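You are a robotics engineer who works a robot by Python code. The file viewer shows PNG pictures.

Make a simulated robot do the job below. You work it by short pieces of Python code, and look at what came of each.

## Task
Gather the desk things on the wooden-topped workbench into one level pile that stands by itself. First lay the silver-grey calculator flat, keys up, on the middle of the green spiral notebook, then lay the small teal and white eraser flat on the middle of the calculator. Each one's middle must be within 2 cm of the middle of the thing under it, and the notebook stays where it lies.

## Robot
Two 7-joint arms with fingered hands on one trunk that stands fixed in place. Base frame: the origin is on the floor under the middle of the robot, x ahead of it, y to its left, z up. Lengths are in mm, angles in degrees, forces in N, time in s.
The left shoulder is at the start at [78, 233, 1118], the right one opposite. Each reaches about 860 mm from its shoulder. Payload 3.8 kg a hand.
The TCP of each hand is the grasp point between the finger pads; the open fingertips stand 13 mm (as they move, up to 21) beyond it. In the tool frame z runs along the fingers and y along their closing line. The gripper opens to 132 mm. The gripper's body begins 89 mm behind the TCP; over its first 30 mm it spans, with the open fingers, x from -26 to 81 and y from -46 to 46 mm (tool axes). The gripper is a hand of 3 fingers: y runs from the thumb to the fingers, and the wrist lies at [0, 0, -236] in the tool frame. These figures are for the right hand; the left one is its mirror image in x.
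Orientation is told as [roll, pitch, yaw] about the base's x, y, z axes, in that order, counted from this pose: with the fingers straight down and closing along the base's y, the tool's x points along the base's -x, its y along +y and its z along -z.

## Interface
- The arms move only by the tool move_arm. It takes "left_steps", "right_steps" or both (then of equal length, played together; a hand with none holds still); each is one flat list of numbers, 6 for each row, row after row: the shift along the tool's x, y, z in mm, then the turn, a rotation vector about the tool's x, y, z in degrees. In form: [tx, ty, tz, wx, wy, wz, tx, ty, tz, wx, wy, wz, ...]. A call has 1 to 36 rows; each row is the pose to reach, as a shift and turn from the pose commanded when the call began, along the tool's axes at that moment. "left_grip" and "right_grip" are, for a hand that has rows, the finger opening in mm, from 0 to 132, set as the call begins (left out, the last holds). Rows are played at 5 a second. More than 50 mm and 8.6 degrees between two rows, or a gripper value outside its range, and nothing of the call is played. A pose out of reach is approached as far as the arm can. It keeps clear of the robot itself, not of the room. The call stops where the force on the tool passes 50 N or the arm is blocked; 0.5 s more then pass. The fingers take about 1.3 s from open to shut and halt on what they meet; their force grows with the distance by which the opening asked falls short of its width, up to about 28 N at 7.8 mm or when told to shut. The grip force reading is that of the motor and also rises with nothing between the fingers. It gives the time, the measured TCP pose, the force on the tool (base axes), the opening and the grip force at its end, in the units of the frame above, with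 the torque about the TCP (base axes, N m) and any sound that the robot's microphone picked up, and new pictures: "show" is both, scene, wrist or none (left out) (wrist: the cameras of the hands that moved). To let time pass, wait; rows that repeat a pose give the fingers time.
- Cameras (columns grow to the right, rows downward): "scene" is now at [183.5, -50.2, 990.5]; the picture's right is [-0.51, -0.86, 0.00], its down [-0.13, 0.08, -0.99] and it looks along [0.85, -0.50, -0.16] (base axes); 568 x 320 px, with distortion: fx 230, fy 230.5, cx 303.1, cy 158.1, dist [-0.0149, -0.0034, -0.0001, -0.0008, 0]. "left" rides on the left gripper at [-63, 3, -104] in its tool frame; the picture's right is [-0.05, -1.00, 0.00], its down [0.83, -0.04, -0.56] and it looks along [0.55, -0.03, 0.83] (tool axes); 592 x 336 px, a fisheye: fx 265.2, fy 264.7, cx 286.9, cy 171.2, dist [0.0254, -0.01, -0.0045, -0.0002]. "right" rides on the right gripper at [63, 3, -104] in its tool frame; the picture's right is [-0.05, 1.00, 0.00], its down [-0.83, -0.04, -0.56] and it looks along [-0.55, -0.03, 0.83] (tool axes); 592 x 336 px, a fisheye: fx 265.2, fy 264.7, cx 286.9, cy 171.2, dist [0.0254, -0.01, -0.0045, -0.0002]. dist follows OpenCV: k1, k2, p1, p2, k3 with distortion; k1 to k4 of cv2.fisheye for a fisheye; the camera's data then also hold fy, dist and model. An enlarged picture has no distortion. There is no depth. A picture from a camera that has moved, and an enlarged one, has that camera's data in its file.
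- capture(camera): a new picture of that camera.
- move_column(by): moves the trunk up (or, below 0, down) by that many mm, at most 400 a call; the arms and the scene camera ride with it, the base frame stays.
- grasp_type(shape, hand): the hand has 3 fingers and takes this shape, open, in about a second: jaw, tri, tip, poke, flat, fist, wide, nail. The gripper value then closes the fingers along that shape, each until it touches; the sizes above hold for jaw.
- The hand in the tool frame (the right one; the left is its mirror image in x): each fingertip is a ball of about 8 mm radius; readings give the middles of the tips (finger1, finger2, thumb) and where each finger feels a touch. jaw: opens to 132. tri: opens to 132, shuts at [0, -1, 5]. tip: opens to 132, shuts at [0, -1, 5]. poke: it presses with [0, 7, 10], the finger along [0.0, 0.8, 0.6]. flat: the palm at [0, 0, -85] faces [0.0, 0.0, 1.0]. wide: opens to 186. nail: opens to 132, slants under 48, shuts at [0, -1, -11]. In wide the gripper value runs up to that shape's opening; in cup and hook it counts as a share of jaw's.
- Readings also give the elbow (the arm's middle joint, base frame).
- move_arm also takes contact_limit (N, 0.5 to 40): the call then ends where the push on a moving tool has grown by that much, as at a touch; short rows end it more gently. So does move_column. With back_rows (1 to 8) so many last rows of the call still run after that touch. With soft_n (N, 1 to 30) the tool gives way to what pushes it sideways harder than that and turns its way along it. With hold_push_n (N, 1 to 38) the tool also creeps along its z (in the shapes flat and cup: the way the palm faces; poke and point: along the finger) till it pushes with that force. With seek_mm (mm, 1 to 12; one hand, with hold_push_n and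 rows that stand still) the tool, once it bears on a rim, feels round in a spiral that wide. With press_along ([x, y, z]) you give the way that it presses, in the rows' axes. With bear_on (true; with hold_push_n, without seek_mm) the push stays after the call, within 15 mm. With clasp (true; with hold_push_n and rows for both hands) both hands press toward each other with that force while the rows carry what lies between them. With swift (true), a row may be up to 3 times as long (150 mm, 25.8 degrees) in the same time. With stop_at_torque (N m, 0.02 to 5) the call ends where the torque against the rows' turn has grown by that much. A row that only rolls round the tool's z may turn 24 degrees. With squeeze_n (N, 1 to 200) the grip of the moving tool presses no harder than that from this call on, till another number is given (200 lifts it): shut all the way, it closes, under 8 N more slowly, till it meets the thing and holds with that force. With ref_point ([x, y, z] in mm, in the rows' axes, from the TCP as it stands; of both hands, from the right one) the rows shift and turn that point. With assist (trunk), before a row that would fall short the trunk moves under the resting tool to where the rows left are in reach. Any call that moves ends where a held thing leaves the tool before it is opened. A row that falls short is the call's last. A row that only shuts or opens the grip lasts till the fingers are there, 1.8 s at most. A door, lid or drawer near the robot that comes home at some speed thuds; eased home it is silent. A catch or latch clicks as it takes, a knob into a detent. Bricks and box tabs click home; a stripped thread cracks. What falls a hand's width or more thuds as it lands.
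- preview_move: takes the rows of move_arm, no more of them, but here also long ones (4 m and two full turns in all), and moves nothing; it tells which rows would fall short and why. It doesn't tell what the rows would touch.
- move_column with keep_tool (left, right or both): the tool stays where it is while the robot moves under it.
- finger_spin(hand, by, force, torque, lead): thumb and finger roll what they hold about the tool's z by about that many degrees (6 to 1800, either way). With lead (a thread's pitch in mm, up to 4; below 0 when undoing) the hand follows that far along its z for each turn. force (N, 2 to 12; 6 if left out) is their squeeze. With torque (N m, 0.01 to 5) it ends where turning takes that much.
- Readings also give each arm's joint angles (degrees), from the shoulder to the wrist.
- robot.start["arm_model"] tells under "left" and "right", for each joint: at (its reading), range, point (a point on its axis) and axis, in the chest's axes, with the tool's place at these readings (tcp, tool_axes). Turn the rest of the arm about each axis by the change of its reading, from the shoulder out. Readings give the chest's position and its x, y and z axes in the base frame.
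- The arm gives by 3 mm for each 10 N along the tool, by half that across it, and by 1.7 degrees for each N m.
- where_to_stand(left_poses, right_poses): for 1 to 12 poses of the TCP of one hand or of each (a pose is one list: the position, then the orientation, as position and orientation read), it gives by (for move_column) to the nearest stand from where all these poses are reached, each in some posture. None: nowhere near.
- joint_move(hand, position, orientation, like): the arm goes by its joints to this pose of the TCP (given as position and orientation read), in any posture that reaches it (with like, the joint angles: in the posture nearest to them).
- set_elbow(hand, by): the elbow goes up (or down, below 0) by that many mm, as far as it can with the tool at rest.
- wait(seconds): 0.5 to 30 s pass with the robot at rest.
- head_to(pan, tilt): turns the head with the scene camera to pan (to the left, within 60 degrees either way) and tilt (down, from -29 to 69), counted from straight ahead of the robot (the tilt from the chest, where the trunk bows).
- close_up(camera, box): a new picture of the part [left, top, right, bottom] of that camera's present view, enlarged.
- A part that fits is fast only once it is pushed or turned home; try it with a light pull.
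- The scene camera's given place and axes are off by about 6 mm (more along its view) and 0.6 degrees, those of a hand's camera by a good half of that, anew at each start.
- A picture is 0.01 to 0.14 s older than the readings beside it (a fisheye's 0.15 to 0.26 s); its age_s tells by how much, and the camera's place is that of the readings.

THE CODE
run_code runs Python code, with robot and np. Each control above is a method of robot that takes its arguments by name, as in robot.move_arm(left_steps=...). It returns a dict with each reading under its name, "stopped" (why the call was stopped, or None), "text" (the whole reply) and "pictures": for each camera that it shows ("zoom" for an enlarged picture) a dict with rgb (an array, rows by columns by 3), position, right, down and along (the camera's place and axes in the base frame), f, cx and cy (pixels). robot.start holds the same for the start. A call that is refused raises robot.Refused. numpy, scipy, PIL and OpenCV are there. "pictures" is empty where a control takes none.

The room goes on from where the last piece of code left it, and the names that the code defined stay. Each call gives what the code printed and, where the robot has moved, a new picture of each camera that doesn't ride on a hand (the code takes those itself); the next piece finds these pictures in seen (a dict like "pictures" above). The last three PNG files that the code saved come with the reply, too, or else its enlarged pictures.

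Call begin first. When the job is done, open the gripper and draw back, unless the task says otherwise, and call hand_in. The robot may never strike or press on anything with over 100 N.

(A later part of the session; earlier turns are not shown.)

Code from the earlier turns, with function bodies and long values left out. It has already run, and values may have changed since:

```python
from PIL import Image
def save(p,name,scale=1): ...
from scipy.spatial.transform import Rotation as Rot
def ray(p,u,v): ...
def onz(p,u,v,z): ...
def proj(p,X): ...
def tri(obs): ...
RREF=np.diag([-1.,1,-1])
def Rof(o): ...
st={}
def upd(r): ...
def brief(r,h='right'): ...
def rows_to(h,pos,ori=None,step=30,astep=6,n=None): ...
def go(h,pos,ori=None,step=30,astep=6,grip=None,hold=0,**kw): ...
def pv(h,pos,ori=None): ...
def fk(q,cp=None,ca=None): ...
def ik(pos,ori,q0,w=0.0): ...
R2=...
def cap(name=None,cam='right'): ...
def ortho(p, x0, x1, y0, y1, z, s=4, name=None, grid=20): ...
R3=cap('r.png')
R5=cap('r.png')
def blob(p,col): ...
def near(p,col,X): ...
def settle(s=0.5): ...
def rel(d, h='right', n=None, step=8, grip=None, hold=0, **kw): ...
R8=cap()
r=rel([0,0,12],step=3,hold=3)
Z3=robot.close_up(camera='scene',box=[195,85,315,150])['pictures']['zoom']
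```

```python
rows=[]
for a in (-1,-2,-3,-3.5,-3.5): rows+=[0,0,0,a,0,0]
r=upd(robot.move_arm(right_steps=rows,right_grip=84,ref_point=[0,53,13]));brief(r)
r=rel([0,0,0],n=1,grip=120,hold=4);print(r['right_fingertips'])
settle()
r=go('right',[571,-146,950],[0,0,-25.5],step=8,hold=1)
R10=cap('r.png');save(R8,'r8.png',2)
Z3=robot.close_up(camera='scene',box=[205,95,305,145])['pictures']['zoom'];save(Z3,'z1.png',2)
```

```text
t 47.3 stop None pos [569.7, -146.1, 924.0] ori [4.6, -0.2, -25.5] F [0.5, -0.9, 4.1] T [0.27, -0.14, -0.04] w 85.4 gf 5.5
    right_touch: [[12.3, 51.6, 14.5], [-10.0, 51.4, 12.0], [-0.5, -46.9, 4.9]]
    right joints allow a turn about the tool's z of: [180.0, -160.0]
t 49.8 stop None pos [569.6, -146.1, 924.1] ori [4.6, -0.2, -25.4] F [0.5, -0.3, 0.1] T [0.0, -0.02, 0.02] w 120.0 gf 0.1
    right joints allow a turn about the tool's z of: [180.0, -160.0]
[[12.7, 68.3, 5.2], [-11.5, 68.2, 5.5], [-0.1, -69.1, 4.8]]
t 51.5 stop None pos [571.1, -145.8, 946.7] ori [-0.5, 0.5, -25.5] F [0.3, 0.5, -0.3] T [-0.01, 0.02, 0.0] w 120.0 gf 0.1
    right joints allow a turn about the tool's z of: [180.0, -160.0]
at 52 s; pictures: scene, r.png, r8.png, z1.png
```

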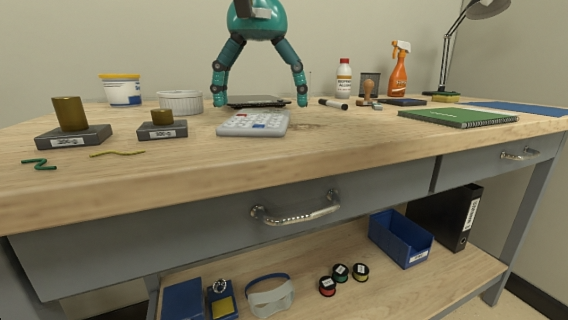

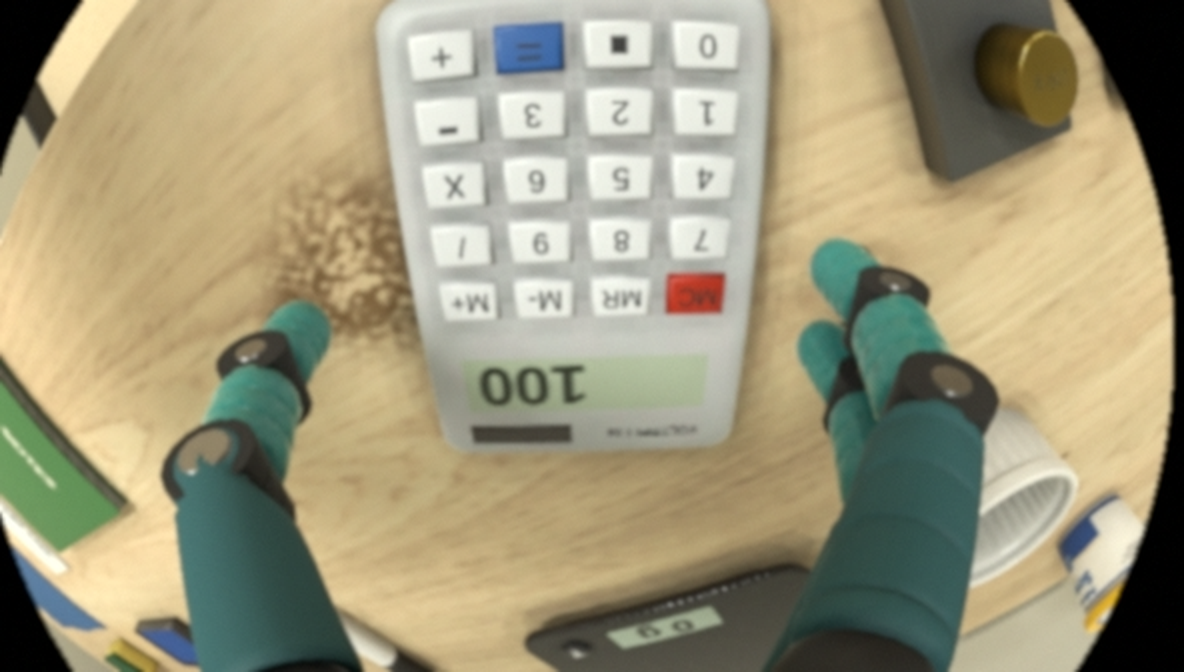

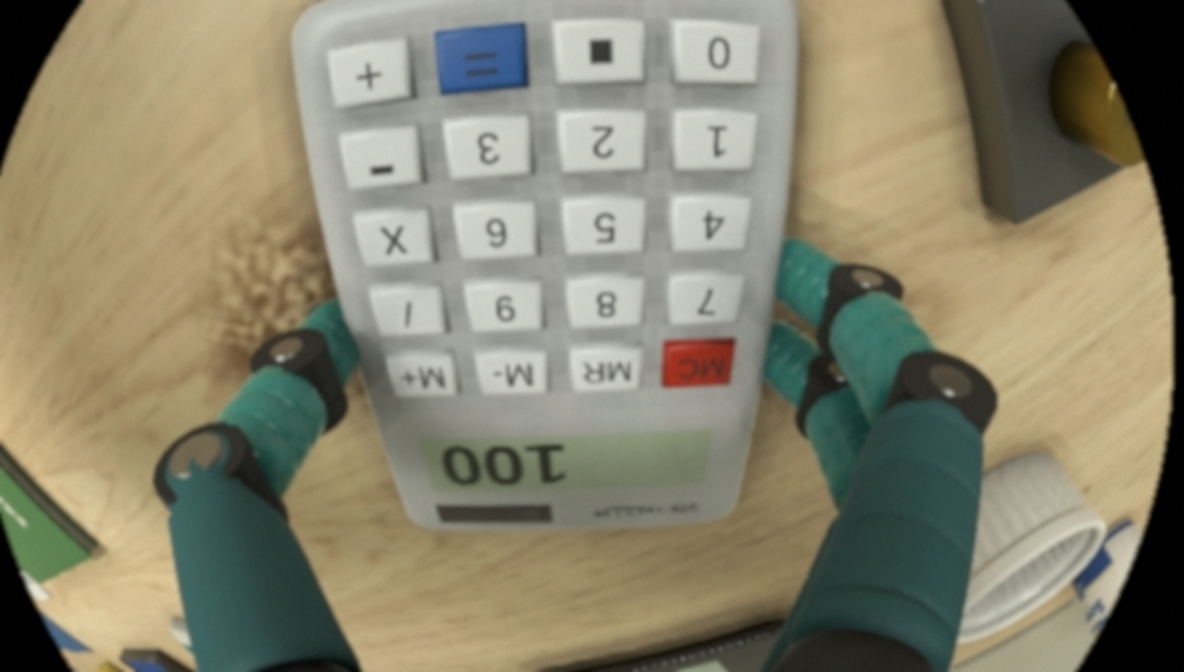

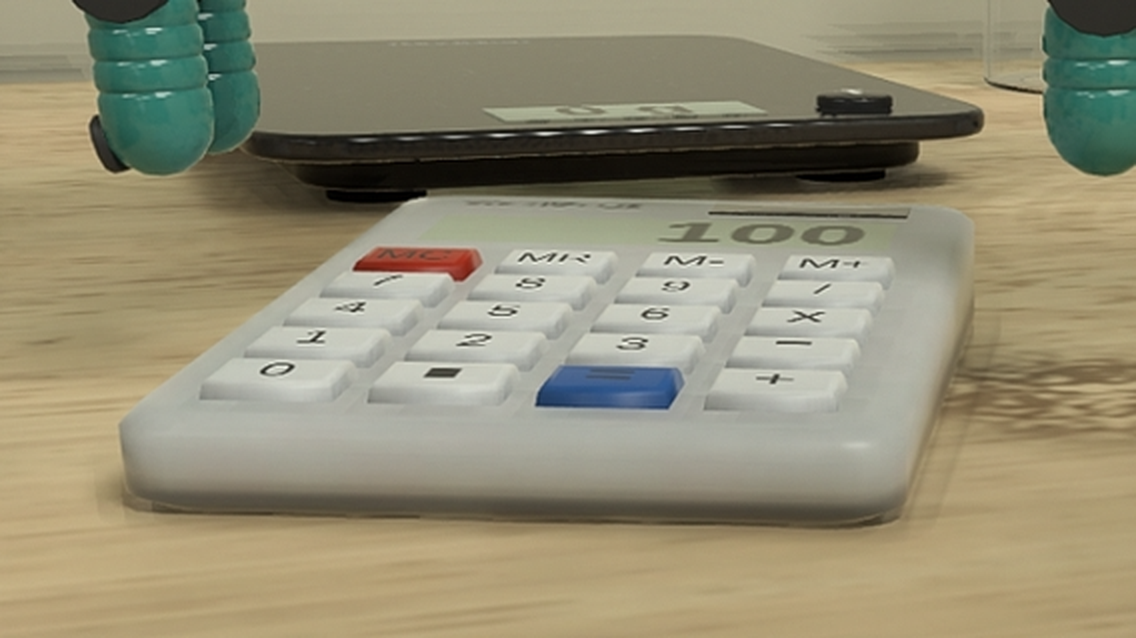

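```python
settle();brief(st|{'text':''})
for col,X in(('red',[595,-123,918]),('blue',[512,-131,915])):
    print(col,onz(R10,*near(R10,col,X),X[2]),onz(R5,*near(R5,col,X),X[2]))
r=go('right',[573,-146,925],[0.5,0,-25.5],step=8,grip=114,hold=1)
settle();brief(st|{'text':''})
r=rel([0,0,-16],step=1,contact_limit=2)
print(r['right_fingertips'])
save(cap(),'r.png',2)
Z3=robot.close_up(camera='scene',box=[205,95,305,145])['pictures']['zoom'];save(Z3,'z1.png',2)
```

```text
t 52.5 stop None pos [571.1, -146.2, 946.5] ori [-0.5, 0.3, -25.5] F [-0.1, -0.2, 0.6] T [-0.02, 0.0, 0.0] w 120.0 gf 0.2
    
red [ 594.4 -119.2  918. ] [ 595.  -121.6  918. ]
blue [ 513.6 -127.5  915. ] [ 514.2 -130.6  915. ]
t 53.7 stop None pos [574.4, -146.3, 925.5] ori [0.5, 0.0, -25.6] F [-0.7, 0.2, 0.5] T [-0.01, -0.03, 0.03] w 113.1 gf 0.0
    right joints allow a turn about the tool's z of: [180.0, -160.0]
t 54.2 stop None pos [574.3, -146.3, 925.4] ori [0.5, 0.0, -25.6] F [-0.6, 0.2, -0.8] T [0.0, -0.01, 0.02] w 113.8 gf 0.0
    
t 57.7 stop stopped in row 15 (right hand): the force on the tool changed by as much as was asked; the commanded pose now lies on the row's line, as far along as the tool got pos [574.0, -145.3, 912.8] ori [0.4, 0.0, -25.6] F [-0.4, -0.9, 0.1] T [-0.02, -0.01, 0.04] w 113.8 gf 0.0
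    right_touch: [-, -, [0.5, -65.3, 13.3]]
    right joints allow a turn about the tool's z of: [180.0, -160.0]
    stopped in row 15 (right hand): the force on the tool changed by as much as was asked; the commanded pose now lies on the row's line, as far along as the tool got
[[11.6, 65.4, 4.6], [-11.6, 64.7, 4.8], [0.4, -65.7, 3.9]]
at 58 s; pictures: scene, r.png, z1.png
```

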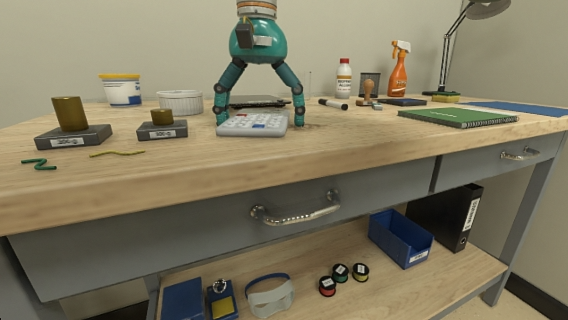

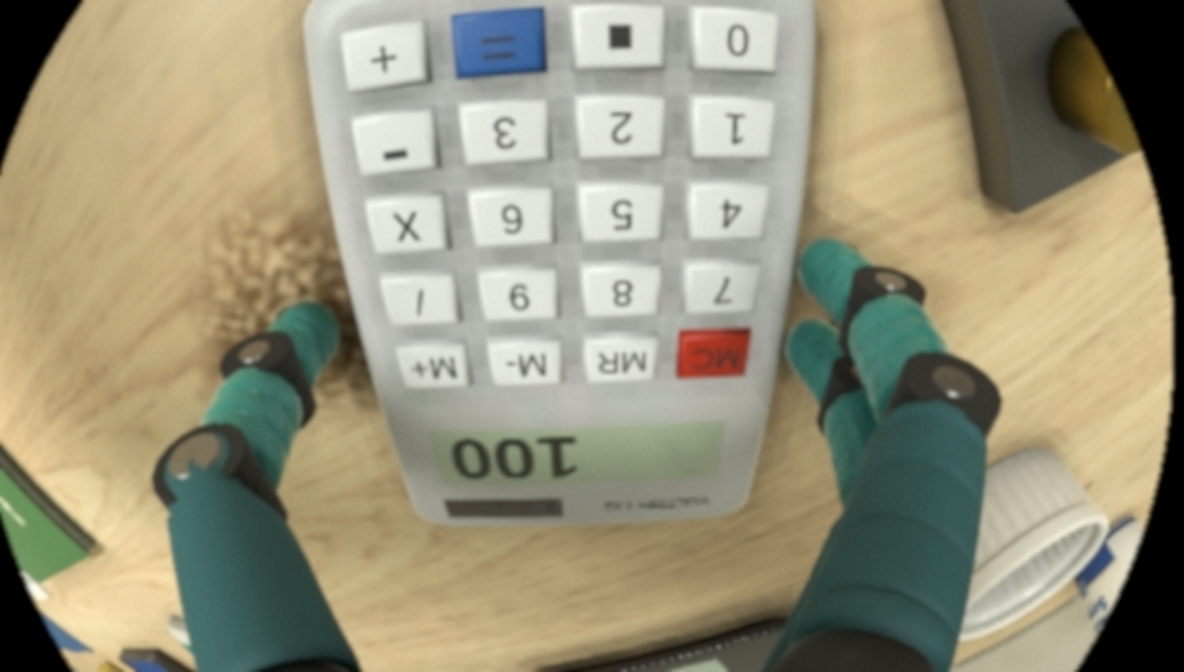

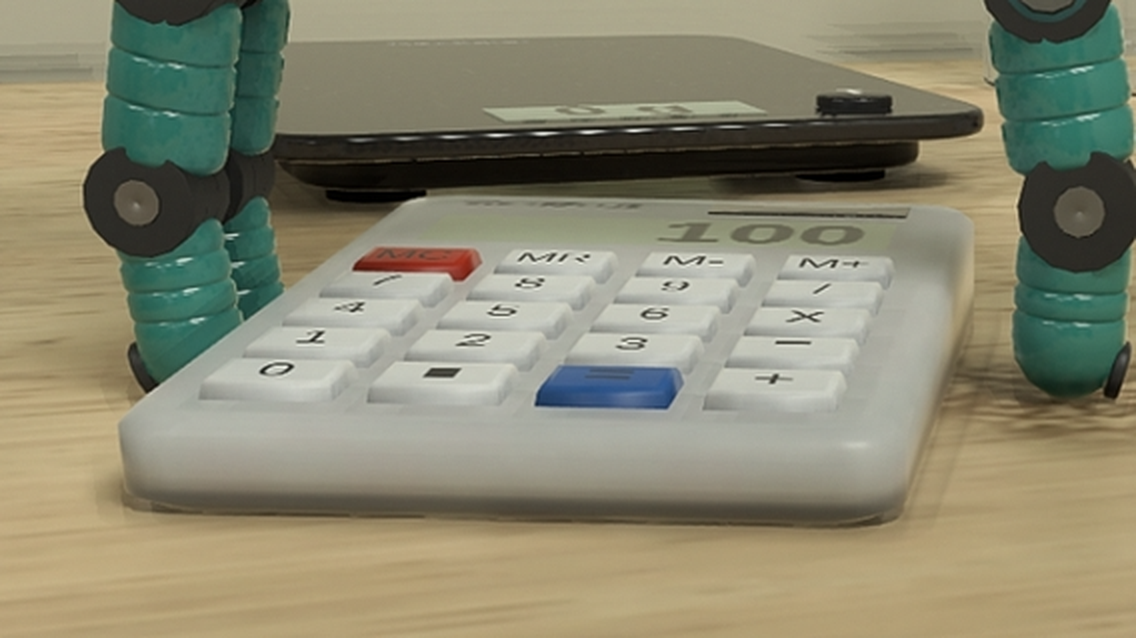

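```python
r=upd(robot.move_arm(right_steps=[0,0,-0.7,0,0,0, 0,2.5,-0.7,0,0,0, 0,2.5,-0.7,0,0,0]));brief(r)
r=rel([0,0,0],n=1,grip=104,hold=2);print(r['right_fingertips'])
r=rel([0,0,0],n=1,grip=0,hold=6,squeeze_n=8);print(r['right_fingertips'],r['right_mean force'])
def keys(p):
    a=max(blob(p,'red'),key=lambda b:b[1])[0];b=max(blob(p,'blue'),key=lambda b:b[1])[0];return np.r_[a,b]
def log():
    r=settle(0.5);p=robot.capture(camera='right')['pictures']['right'];k=keys(p)
    print('t',r['t'],'z',r['right_position'][2],'ori',r['right_orientation'],'F',r.get('right_mean force'),'T',r['right_wrist_torque'],'w',r['right_width'],'gf',r['right_gripper_force'],'touch',r.get('right_touch'),'tips',r['right_fingertips'],'keys',k)
    return p,k
p,k0=log();p,k=log()
for i in range(5):
    upd(robot.move_arm(right_steps=[0,0,-1.5,0,0,0]))
    p,k=log()
    if np.abs(k-k0).max()>2.5: break
save(p,'r.png',2)
Z3=robot.close_up(camera='scene',box=[205,95,305,145])['pictures']['zoom'];save(Z3,'z1.png',2)
```

```text
t 58.9 stop None pos [574.5, -144.1, 913.1] ori [0.4, 0.0, -25.6] F [0.3, 0.4, 1.0] T [-0.05, 0.02, 0.0] w 114.8 gf 0.0
    right_touch: [-, -, [0.2, -68.1, 13.3]]
    right joints allow a turn about the tool's z of: [180.0, -160.0]
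t 60.6 stop None pos [574.4, -143.8, 913.0] ori [0.5, 0.0, -25.6] F [0.1, 0.0, 0.9] T [-0.02, 0.01, 0.0] w 103.8 gf 0.2
    right joints allow a turn about the tool's z of: [180.0, -160.0]
[[12.0, 60.1, 5.1], [-12.1, 59.6, 5.5], [0.4, -61.4, 3.8]]
t 62.8 stop None pos [574.5, -143.8, 913.3] ori [0.5, 0.0, -25.6] F [0.5, 0.6, 0.1] T [-0.06, 0.0, 0.02] w 92.6 gf 7.9
    right_touch: [[12.2, 47.9, 5.6], [-10.7, 49.4, 6.2], [0.1, -51.9, 1.5]]
    right joints allow a turn about the tool's z of: [180.0, -160.0]
[[12.1, 54.0, 5.1], [-12.3, 53.5, 4.6], [0.4, -59.7, 4.1]] [0.14, 0.25, 0.21]
t 63.3 z 913.3 ori [0.5, 0.0, -25.6] F [0.4, 0.12, 0.05] T [-0.03, 0.0, -0.03] w 92.6 gf 7.9 touch [[11.8, 48.1, 5.0], [-11.3, 48.4, 6.5], [0.6, -51.5, 2.1]] tips [[12.1, 54.0, 5.1], [-12.3, 53.5, 4.6], [0.4, -59.7, 4.1]] keys [346.3 175.7 236.7  22.4]
t 63.8 z 913.3 ori [0.5, 0.0, -25.6] F [-0.19, -0.05, 0.4] T [-0.03, 0.0, -0.02] w 92.6 gf 7.9 touch [[12.3, 47.3, 4.7], [-10.9, 48.7, 5.0], [-0.1, -51.6, 2.0]] tips [[12.1, 54.0, 5.1], [-12.3, 53.5, 4.6], [0.4, -59.7, 4.1]] keys [346.3 175.7 236.7  22.4]
t 64.8 z 914.6 ori [0.5, 0.0, -25.6] F [-0.28, -0.35, -0.99] T [0.01, -0.01, -0.01] w 92.5 gf 8.3 touch [[12.0, 47.7, 5.1], [-10.7, 48.2, 4.3], [0.1, -51.7, 1.8]] tips [[12.1, 54.0, 5.1], [-12.3, 53.5, 4.6], [0.4, -59.7, 4.1]] keys [346.1 175.7 236.5  22.4]
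t 65.7 z 916.4 ori [0.5, 0.0, -25.6] F [0.1, 0.33, -1.16] T [0.0, 0.03, 0.01] w 92.5 gf 7.8 touch [[11.8, 48.9, 5.3], [-10.5, 47.9, 4.3], [-0.6, -51.5, 2.7]] tips [[12.1, 54.0, 5.1], [-12.3, 53.5, 4.6], [0.4, -59.7, 4.1]] keys [346.1 175.8 236.5  22.4]
t 66.8 z 918.1 ori [0.5, 0.0, -25.6] F [-0.04, 0.14, -1.05] T [0.01, 0.0, 0.0] w 92.5 gf 7.9 touch [[11.1, 47.9, 4.5], [-11.1, 48.2, 5.6], [0.3, -51.2, 1.3]] tips [[12.1, 54.0, 5.1], [-12.3, 53.5, 4.6], [0.4, -59.7, 4.1]] keys [346.1 175.8 236.5  22.4]
t 67.9 z 920.1 ori [0.5, 0.0, -25.6] F [0.33, 0.39, -1.46] T [0.0, -0.01, -0.02] w 92.5 gf 7.6 touch [[11.8, 47.7, 5.7], [-11.1, 48.1, 5.1], [-0.5, -52.8, 1.8]] tips [[12.1, 54.0, 5.1], [-12.3, 53.5, 4.6], [0.4, -59.7, 4.1]] keys [346.1 175.7 236.5  22.4]
t 69.0 z 920.9 ori [0.5, 0.0, -25.6] F [-0.09, -0.26, -1.64] T [0.02, 0.01, 0.0] w 92.5 gf 8.3 touch [[12.0, 47.9, 4.8], [-11.0, 48.6, 4.9], [0.0, -52.3, 1.6]] tips [[12.1, 54.0, 5.1], [-12.3, 53.5, 4.6], [0.4, -59.7, 4.1]] keys [346.1 175.8 236.5  22.4]
at 69 s; pictures: scene, r.png, z1.png
```

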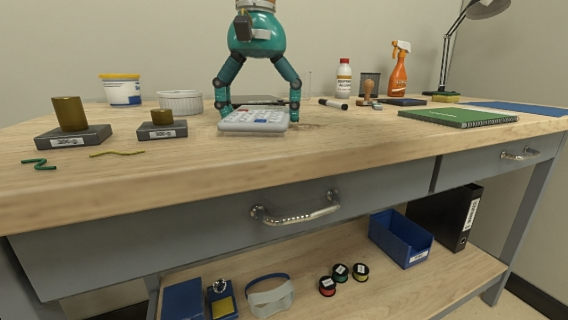

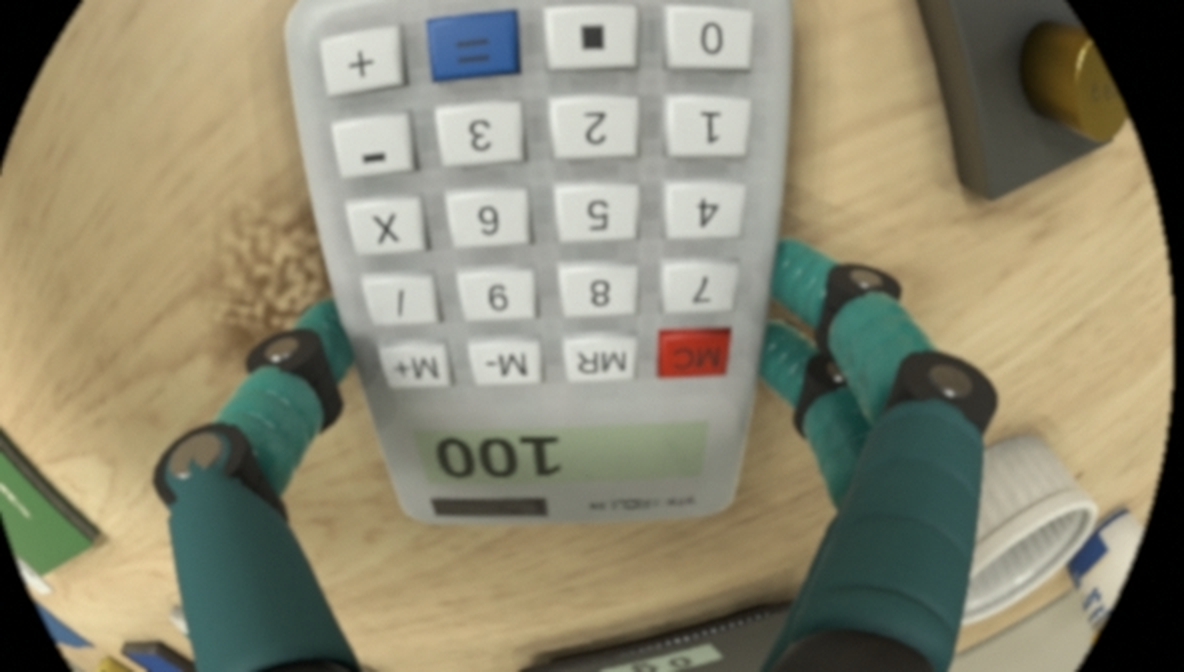

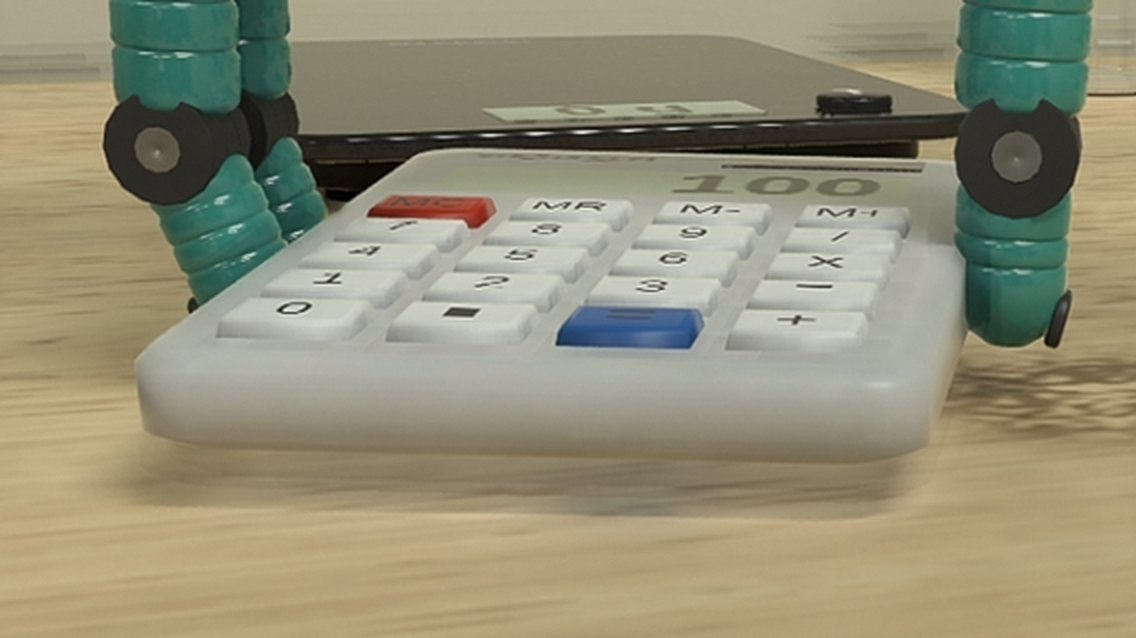

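```python
Pc=p
red=onz(Pc,*k[:2],918+7.6);blu=onz(Pc,*k[2:],915+7.6)
r0=np.array([595.,-121.6]);b0=np.array([514.2,-130.6]);c0=np.array([569.8,-146])
ang=np.arctan2(*(red-blu)[1::-1])-np.arctan2(*(r0-b0)[::-1]);Rz=np.array([[np.cos(ang),-np.sin(ang)],[np.sin(ang),np.cos(ang)]])
cc=(red[:2]+blu[:2])/2+Rz@(c0-(r0+b0)/2)
print(red,blu,np.degrees(ang),cc,st['right_position'])
off_tool=Rof(st['right_orientation']).T@np.r_[cc-np.array(st['right_position'][:2]),0];print(off_tool)
r=rel([0,0,24],step=3);p,k=log()
tg=np.array([502,-573,945.])-Rof([0,0,-89.5])@off_tool;print(tg)
Rg=Rof([0.5,0,-25.6])
def ori_of(Rm): return Rot.from_matrix(Rm@RREF).as_euler('xyz',degrees=True)
oT=[0.5,0,-89.5]
print(robot.preview_move(right_steps=rows_to('right',tg,oT,step=15))['text'])
```

```text
[ 593.4 -122.6  925.6] [ 513.  -131.2  922.6] -0.2861108566529129 [ 568.3 -146.9] [574.0, -145.5, 920.9]
[ 4.6 -3.7 -0. ]
t 71.0 stop None pos [575.9, -144.0, 946.6] ori [0.5, 0.0, -25.5] F [0.4, -0.8, -0.7] T [-0.01, 0.01, -0.01] w 92.5 gf 8.3
    right_touch: [[13.2, 47.9, 5.0], [-11.2, 48.6, 5.2], [-0.3, -52.3, 1.8]]
    right joints allow a turn about the tool's z of: [180.0, -160.0]
t 71.5 z 946.3 ori [0.5, -0.1, -25.7] F [0.06, -0.15, -1.3] T [0.01, -0.01, 0.0] w 92.5 gf 8.0 touch [[11.6, 48.9, 5.3], [-12.0, 47.9, 5.1], [-0.2, -52.0, 1.2]] tips [[12.1, 54.0, 5.1], [-12.3, 53.5, 4.6], [0.4, -59.7, 4.1]] keys [346.1 175.8 236.5  22.4]
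[ 505.7 -577.5  945. ]
every row is in reach
right fingertips at the last pose, as now bent (base frame): [[561.0, -565.0, 939.0], [561.0, -589.0, 939.0], [448.0, -578.0, 939.0]]
at 72 s; pictures: scene
```

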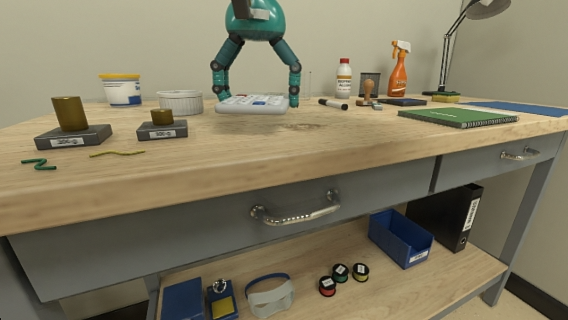

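```python
r=go('right',[535,-350,948],[0.5,0,-57],step=10,astep=2,hold=1);p,k=log()
if np.abs(k-k0).max()<1.5:
    r=go('right',[505.7,-577.5,946],oT,step=10,astep=2,hold=1);p,k=log()
print(st['right_joint angles'],st['right_elbow'])
R11=p;save(p,'r.png',2)
Z4=robot.close_up(camera='scene',box=[385,70,535,150])['pictures']['zoom'];save(Z4,'z1.png',2)
```

```text
t 76.3 stop None pos [535.2, -350.4, 947.7] ori [0.8, 0.1, -56.5] F [0.5, -0.3, -2.0] T [-0.03, -0.03, -0.04] w 92.6 gf 7.9
    right_touch: [[11.8, 48.4, 5.1], [-10.7, 47.8, 5.1], [0.2, -51.8, 2.4]]
    right joints allow a turn about the tool's z of: [170.0, -170.0]
t 76.8 z 947.4 ori [0.7, 0.2, -56.4] F [-0.25, 0.25, -1.37] T [-0.02, -0.03, -0.01] w 92.6 gf 7.5 touch [[11.5, 48.7, 6.0], [-10.4, 47.6, 5.2], [0.1, -51.6, 1.9]] tips [[12.1, 54.0, 5.1], [-12.3, 53.5, 4.6], [0.4, -59.7, 4.1]] keys [345.9 175.8 236.6  22.4]
t 81.7 stop None pos [503.6, -577.0, 946.1] ori [0.2, -0.3, -89.9] F [-0.4, -0.1, -1.1] T [0.03, 0.0, 0.01] w 92.6 gf 8.0
    right_touch: [[12.2, 47.5, 5.2], [-11.5, 48.3, 5.1], [-0.4, -51.8, 2.1]]
    right joints allow a turn about the tool's z of: [170.0, -160.0]
t 82.2 z 946.1 ori [0.2, -0.3, -89.8] F [-0.03, -0.1, -1.35] T [0.01, 0.03, -0.05] w 92.6 gf 8.0 touch [[12.2, 48.4, 5.5], [-11.0, 47.9, 5.5], [-0.2, -51.8, 1.4]] tips [[12.1, 54.0, 5.1], [-12.3, 53.5, 4.6], [0.4, -59.7, 4.1]] keys [345.8 175.9 517.6 211.3]
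[83.1, 91.9, -56.8, 66.3, 96.7, -93.4, -3.6] [209.9, -526.8, 1161.8]
at 82 s; pictures: scene, r.png, z1.png
```

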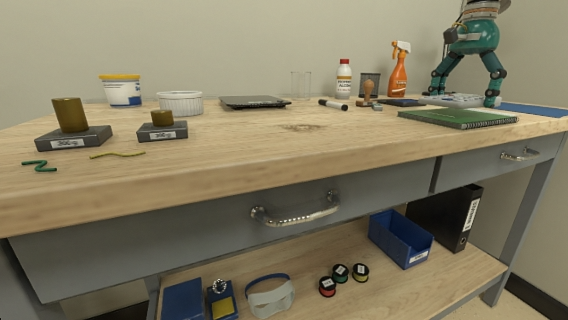

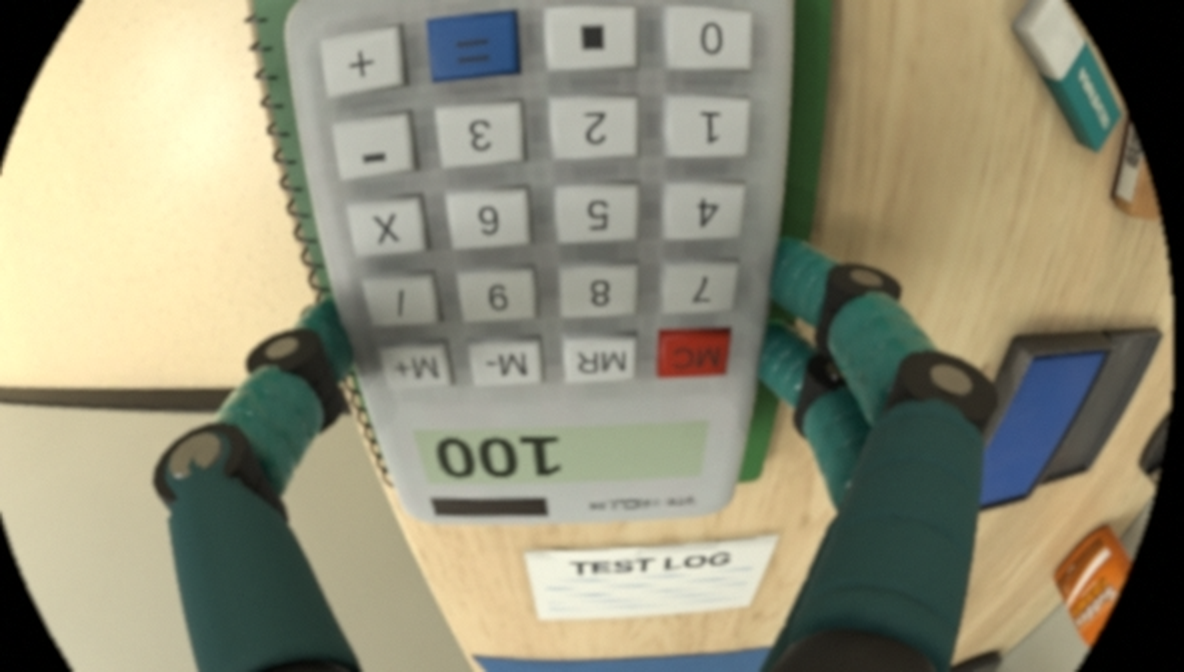

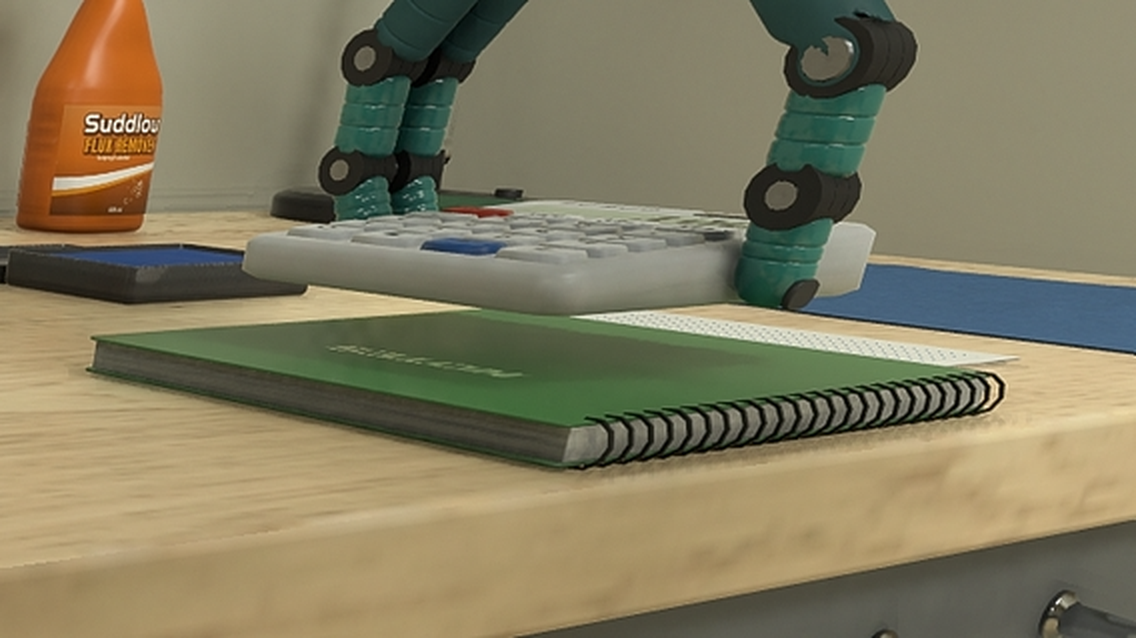

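```python
for uv in [(832,20),(815,240),(762,479),(252,3),(290,190),(385,470)]:
    print(uv,onz(R11,uv[0]/2,uv[1]/2,911))
for uv in [(792,60),(780,240),(740,480),(288,40),(395,490),(570,521)]:
    print('calc',uv,onz(R11,uv[0]/2,uv[1]/2,946))
r=rel([1.5,0,-12],step=3,hold=1);settle();brief(st|{'text':''})
```

```text
(832, 20) [ 576.7 -508.4  911. ]
(815, 240) [ 578.6 -573.3  911. ]
(762, 479) [ 578.7 -679.4  911. ]
(252, 3) [ 423.3 -491.8  911. ]
(290, 190) [ 423.8 -548.2  911. ]
(385, 470) [ 424.5 -665.2  911. ]
calc (792, 60) [ 551.1 -518.6  946. ]
calc (780, 240) [ 552.2 -558.   946. ]
calc (740, 480) [ 553.7 -636.9  946. ]
calc (288, 40) [ 452. -507.  946.]
calc (395, 490) [ 446.2 -636.2  946. ]
calc (570, 521) [ 500.5 -652.5  946. ]
t 83.5 stop None pos [505.3, -576.6, 934.8] ori [0.3, -0.3, -89.8] F [-1.0, 1.0, -1.6] T [0.01, 0.02, -0.01] w 92.6 gf 8.1
    right_touch: [[12.5, 48.3, 5.4], [-11.5, 47.4, 5.6], [-0.9, -52.1, 2.0]]
    right joints allow a turn about the tool's z of: [170.0, -160.0]
t 84.0 stop None pos [505.3, -576.7, 934.7] ori [0.2, -0.3, -89.8] F [-0.3, -0.3, -0.7] T [0.04, -0.04, -0.01] w 92.6 gf 8.2
at 84 s; pictures: scene
```

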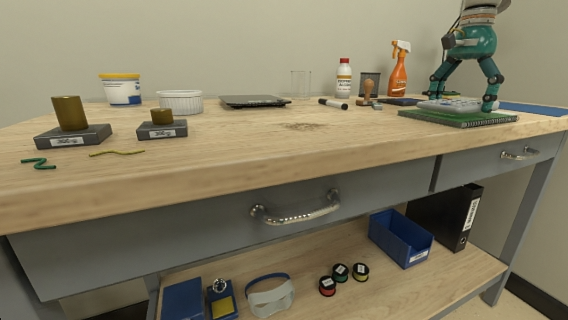

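```python
r=rel([0,0,-15],step=0.75,contact_limit=2)
r=settle(1.0);brief(r);print(r['right_mean force'],r['right_touch'],r['right_fingertips'])
save(cap(),'r.png',2)
Z4=robot.close_up(camera='scene',box=[385,70,535,150])['pictures']['zoom'];save(Z4,'z1.png',2)
```

```text
t 87.0 stop stopped in row 13 (right hand): the force on the tool changed by as much as was asked; the commanded pose now lies on the row's line, as far along as the tool got pos [505.3, -577.7, 927.8] ori [0.3, -0.3, -89.8] F [-0.4, 0.4, 0.4] T [0.04, -0.07, 0.0] w 92.5 gf 8.0
    right_touch: [[11.4, 48.4, 4.3], [-11.0, 48.4, 6.9], [0.2, -52.2, 1.6]]
    right joints allow a turn about the tool's z of: [170.0, -160.0]
    stopped in row 13 (right hand): the force on the tool changed by as much as was asked; the commanded pose now lies on the row's line, as far along as the tool got
t 88.0 stop None pos [505.3, -577.8, 927.8] ori [0.3, -0.3, -89.8] F [0.0, 0.1, 0.4] T [0.03, -0.04, -0.01] w 92.5 gf 8.0
    right_touch: [[11.5, 47.6, 4.3], [-11.8, 50.1, 7.8], [-0.1, -51.7, 1.5]]
[-0.24, 0.14, 0.06] [[11.5, 47.6, 4.3], [-11.8, 50.1, 7.8], [-0.1, -51.7, 1.5]] [[12.1, 54.0, 5.1], [-12.3, 53.5, 4.6], [0.4, -59.7, 4.1]]
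at 88 s; pictures: scene, r.png, z1.png
```

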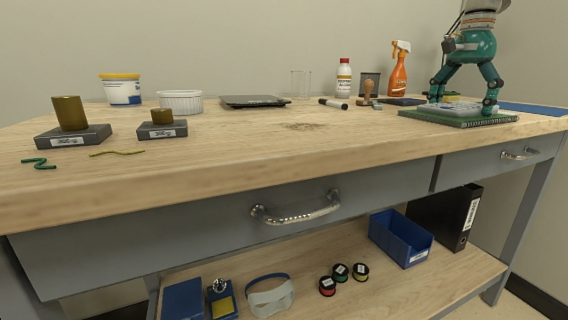

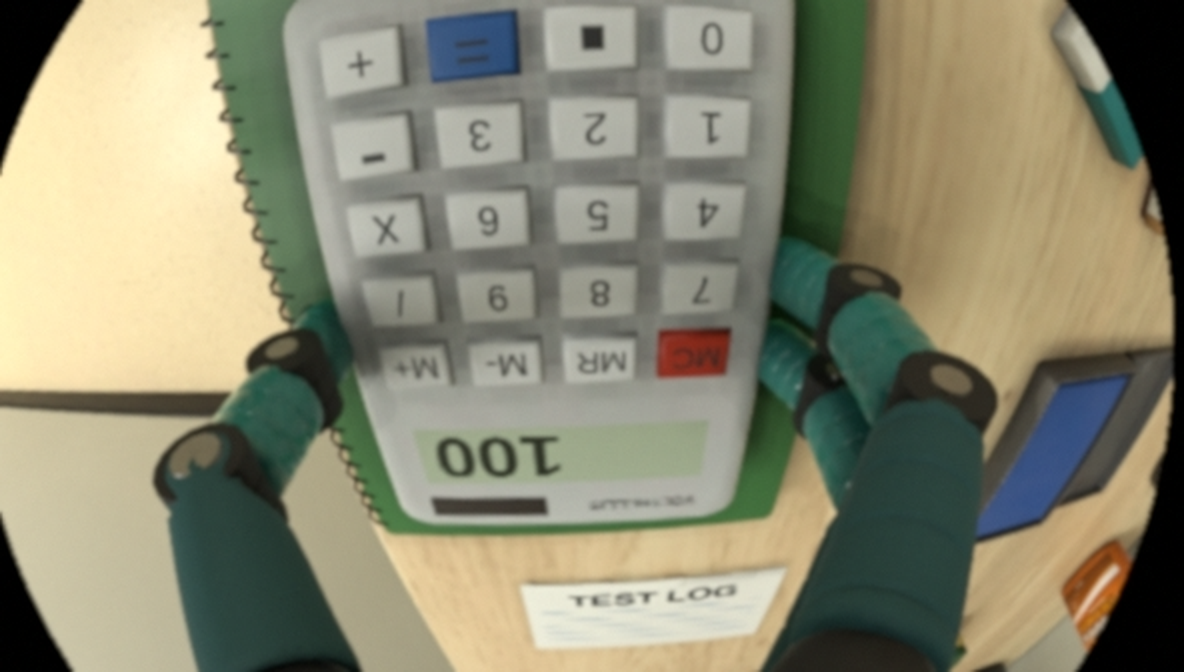

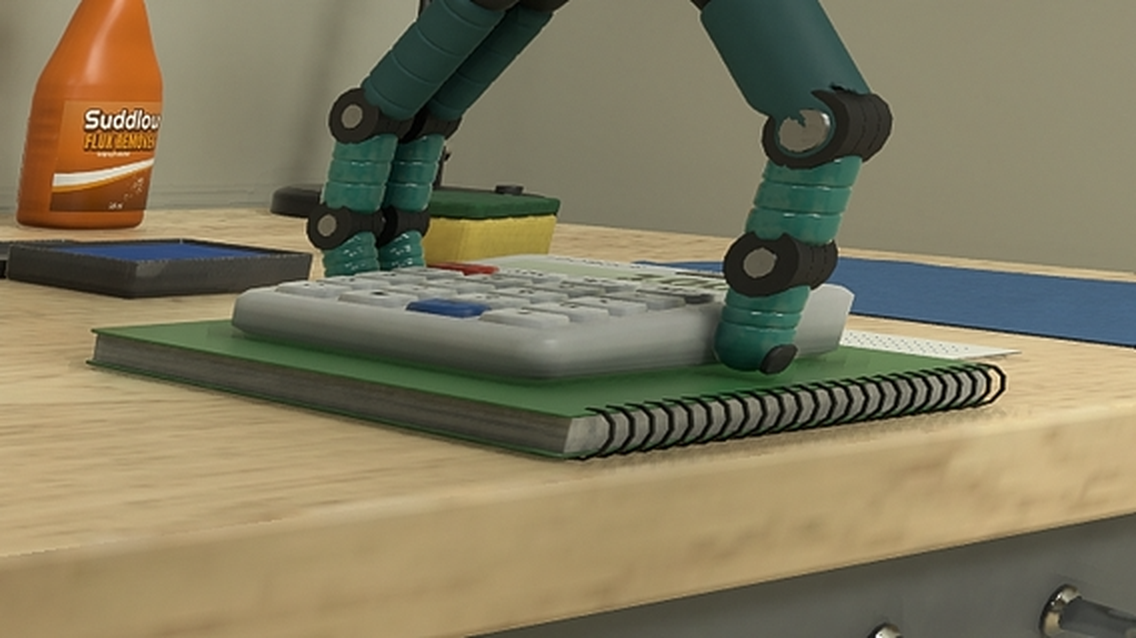

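```python
r=upd(robot.move_arm(right_steps=[0,0,0,0,0,0]*2+[0,0,-1,0,0,0]+[0,0,-1.5,0,0,0]*3,right_grip=110));brief(r);print(r['right_fingertips'])
r=rel([0,0,30],step=5);
r=rel([0,30,50],step=15,grip=132,hold=2);settle()
R12=cap('r.png')
ortho(R12,400,760,-730,-430,913,s=3,name='o.png');
Z4=robot.close_up(camera='scene',box=[385,70,535,150])['pictures']['zoom'];save(Z4,'z1.png',2)
```

```text
t 90.8 stop None pos [506.1, -576.2, 927.9] ori [0.2, -0.3, -89.8] F [0.6, 0.3, 0.3] T [0.01, -0.02, 0.0] w 109.1 gf 0.0
    right joints allow a turn about the tool's z of: [170.0, -160.0]
[[11.4, 63.4, 4.4], [-11.7, 63.6, 4.9], [0.3, -64.9, 4.1]]
t 92.3 stop None pos [505.3, -575.4, 958.3] ori [0.3, -0.3, -89.8] F [-0.3, -0.1, 0.3] T [-0.02, -0.02, 0.01] w 109.1 gf 0.1
    right joints allow a turn about the tool's z of: [170.0, -160.0]
t 93.6 stop None pos [505.0, -547.6, 1007.8] ori [0.3, -0.3, -89.8] F [-0.6, 0.0, 0.0] T [-0.03, -0.02, 0.02] w 131.4 gf 0.1
    right joints allow a turn about the tool's z of: [170.0, -170.0]
at 95 s; pictures: scene, r.png, o.png, z1.png
```

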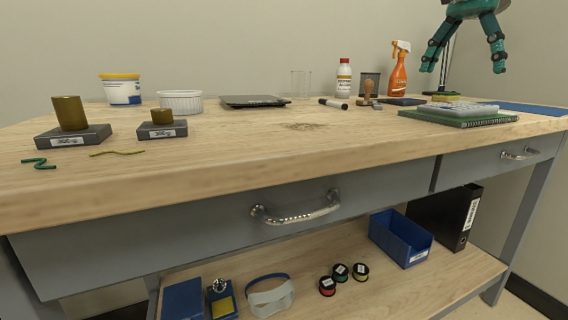

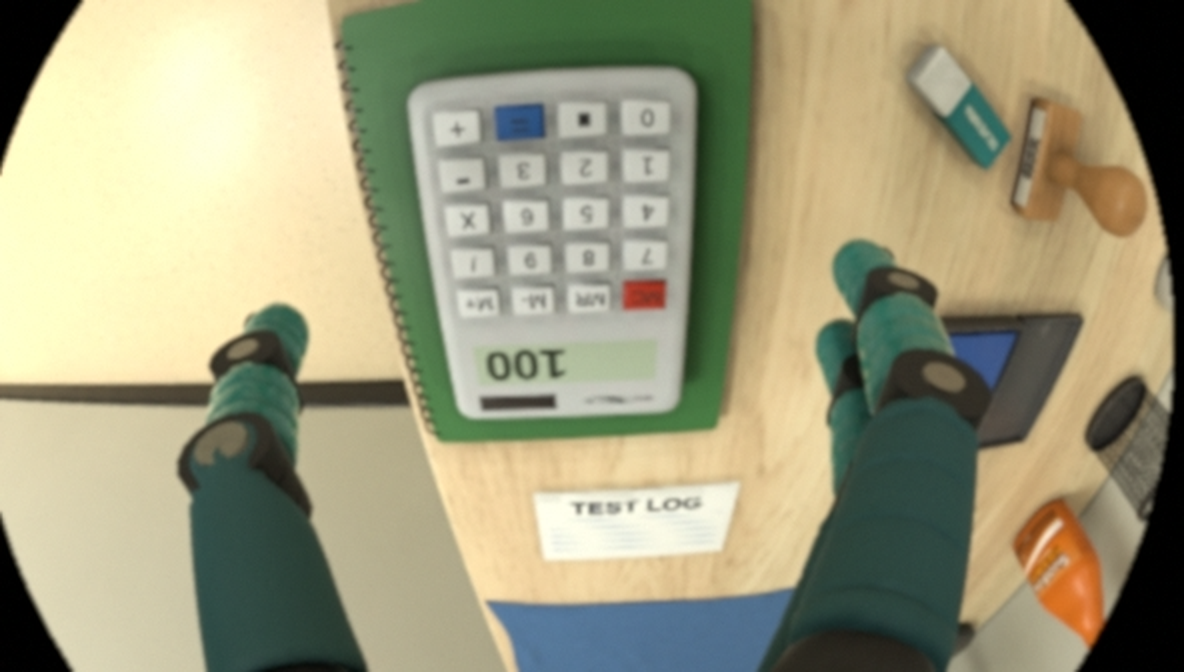

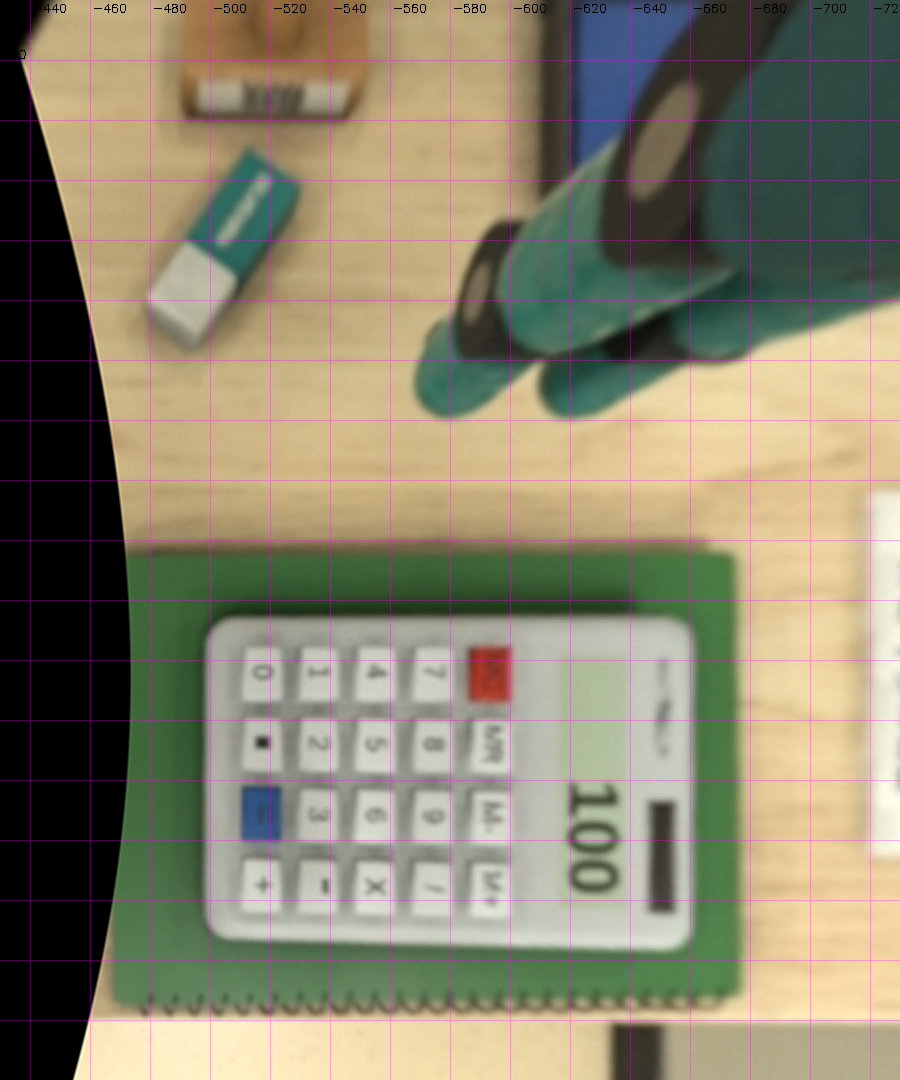

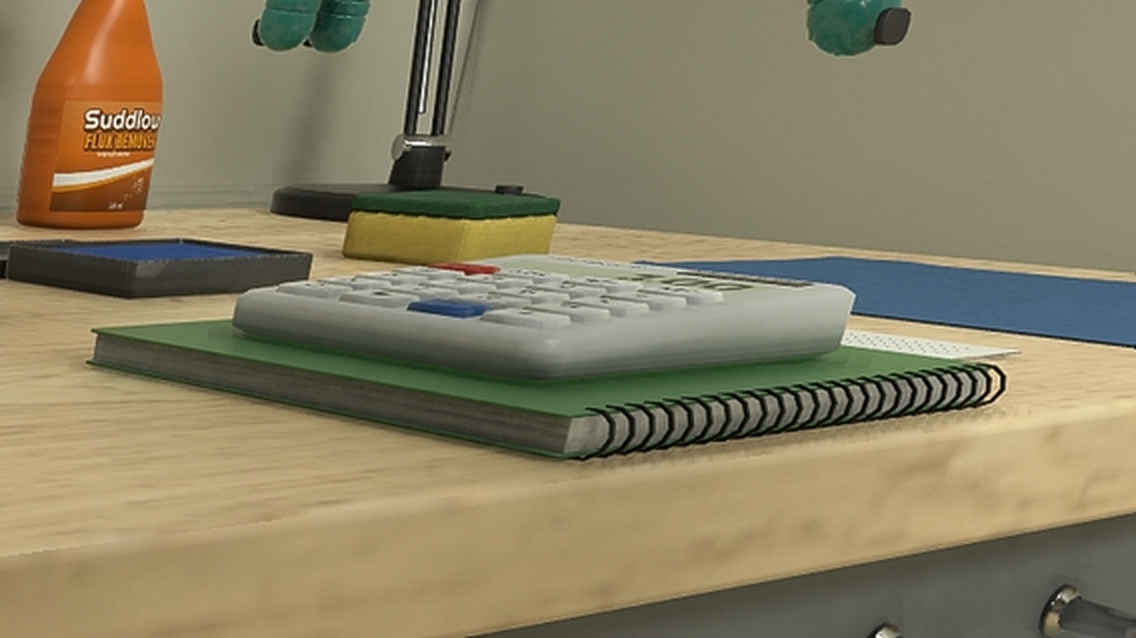

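```python
print(tri([(R12,911/2,77/2),(R3,717/2,487/2)]))
print(tri([(R12,1011/2,137/2),(R3,662/2,538/2)]))
print('stamp top',tri([(R12,1118/2,202/2),(R3,651/2,623/2),(R2,544/2,584/2)]))
for t in (0,5,8,10,12,15,18,20,25):
    q,e=ik(np.array([679,-504,914.]),[0,-t,-34],np.array([112,77,-91,61,90,-64,-48.]),w=0.002);print(t,q,round(e,1))
for t in (10,15,20,25):
    rows=rows_to('right',[679,-504,914.],[0,-t,-34])
    print(t,robot.preview_move(right_steps=rows)['text'])
```

```text
(array([ 628.6, -492. ,  937.5]), [[-1.1, -1.4], [-0.8, 0.8]])
(array([ 715.6, -513. ,  907.7]), [[-0.5, -0.7], [-0.4, 0.5]])
stamp top (array([ 744.4, -523. ,  961.2]), [[-1.5, 0.4], [0.0, 2.0], [0.4, -0.9]])
0 [107.4  52.7 -94.1  10.9 110.5 -87.1 -74.7] 30.1
5 [107.4  52.4 -93.5  10.9 108.8 -84.2 -74.3] 14.1
8 [107.3  52.1 -93.2  10.9 107.7 -82.4 -74. ] 4.6
10 [106.2  56.6 -86.   20.6  99.9 -80.7 -68.6] 0.0
12 [106.3  61.8 -87.8  31.8  99.6 -77.4 -62.6] 0.0
15 [106.6  66.3 -89.6  41.6  98.1 -73.3 -56.8] 0.0
18 [106.9  69.5 -91.   49.   95.9 -69.7 -52. ] 0.0
20 [107.2  71.3 -91.9  53.1  94.1 -67.5 -48.9] 0.0
25 [107.5  74.8 -93.5  61.9  88.6 -62.6 -41.6] 0.0
10 every row is in reach
right fingertips at the last pose, as now bent (base frame): [[712.0, -436.0, 909.0], [732.0, -449.0, 913.0], [638.0, -567.0, 911.0]]
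15 every row is in reach
right fingertips at the last pose, as now bent (base frame): [[713.0, -436.0, 908.0], [732.0, -449.0, 914.0], [638.0, -567.0, 911.0]]
20 every row is in reach
right fingertips at the last pose, as now bent (base frame): [[714.0, -436.0, 907.0], [732.0, -449.0, 915.0], [639.0, -567.0, 911.0]]
25 every row is in reach
right fingertips at the last pose, as now bent (base frame): [[714.0, -437.0, 906.0], [732.0, -449.0, 916.0], [639.0, -567.0, 911.0]]
at 95 s; pictures: scene
```

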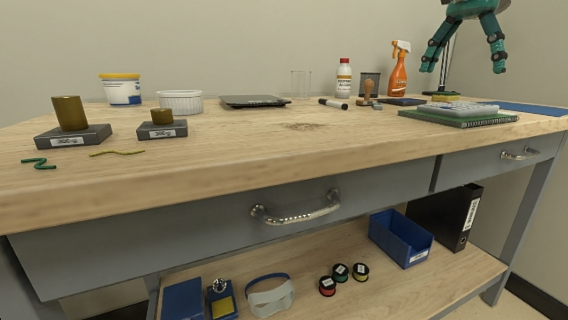

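```python
r=go('right',[610,-460,1000],[0,-10,-34],step=20,astep=5,hold=1);settle()
print(st['right_joint angles'],st['right_elbow'])
R13=cap('r.png')
ims=[]
for sh in ('tip','nail','jaw'):
    r=upd(robot.grasp_type(shape=sh,hand='right'))
    for g in (40,20):
        r=upd(robot.move_arm(right_steps=[0]*6*5,right_grip=g,squeeze_n=8));print(sh,g,r['right_width'],r['right_fingertips'])
    ims.append(robot.close_up(camera='scene',box=[350,30,450,110])['pictures']['zoom']['rgb'])
Image.fromarray(np.hstack(ims).astype(np.uint8)).save('shapes.png')
ortho(R13,620,780,-580,-420,912,s=6,name='o.png',grid=10);
```

```text
t 97.4 stop None pos [611.8, -457.5, 1001.8] ori [0.0, -10.3, -33.9] F [0.0, 0.2, -0.1] T [-0.01, -0.01, -0.02] w 131.4 gf 0.0
    right joints allow a turn about the tool's z of: [210.0, -120.0]
[100.6, 76.9, -59.7, 66.2, 84.8, -96.3, -43.7] [289.0, -473.6, 1163.3]
tip 40 39.5 [[12.1, 28.0, 5.9], [-11.9, 27.5, 5.1], [-0.7, -28.8, 4.2]]
tip 20 19.3 [[11.8, 17.6, 5.2], [-11.5, 17.3, 4.8], [0.6, -18.7, 4.2]]
nail 40 40.5 [[12.2, 27.9, -10.7], [-12.2, 27.7, -10.9], [0.3, -29.0, -11.8]]
nail 20 20.7 [[12.7, 17.4, -11.0], [-11.5, 18.1, -11.3], [0.8, -18.0, -12.0]]
jaw 40 41.0 [[12.1, 27.9, 5.0], [-11.7, 27.8, 4.9], [0.2, -30.2, 3.8]]
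jaw 20 21.0 [[11.8, 18.1, 4.9], [-12.2, 17.4, 5.8], [-0.3, -18.8, 3.8]]
at 116 s; pictures: scene, r.png, shapes.png, o.png
```

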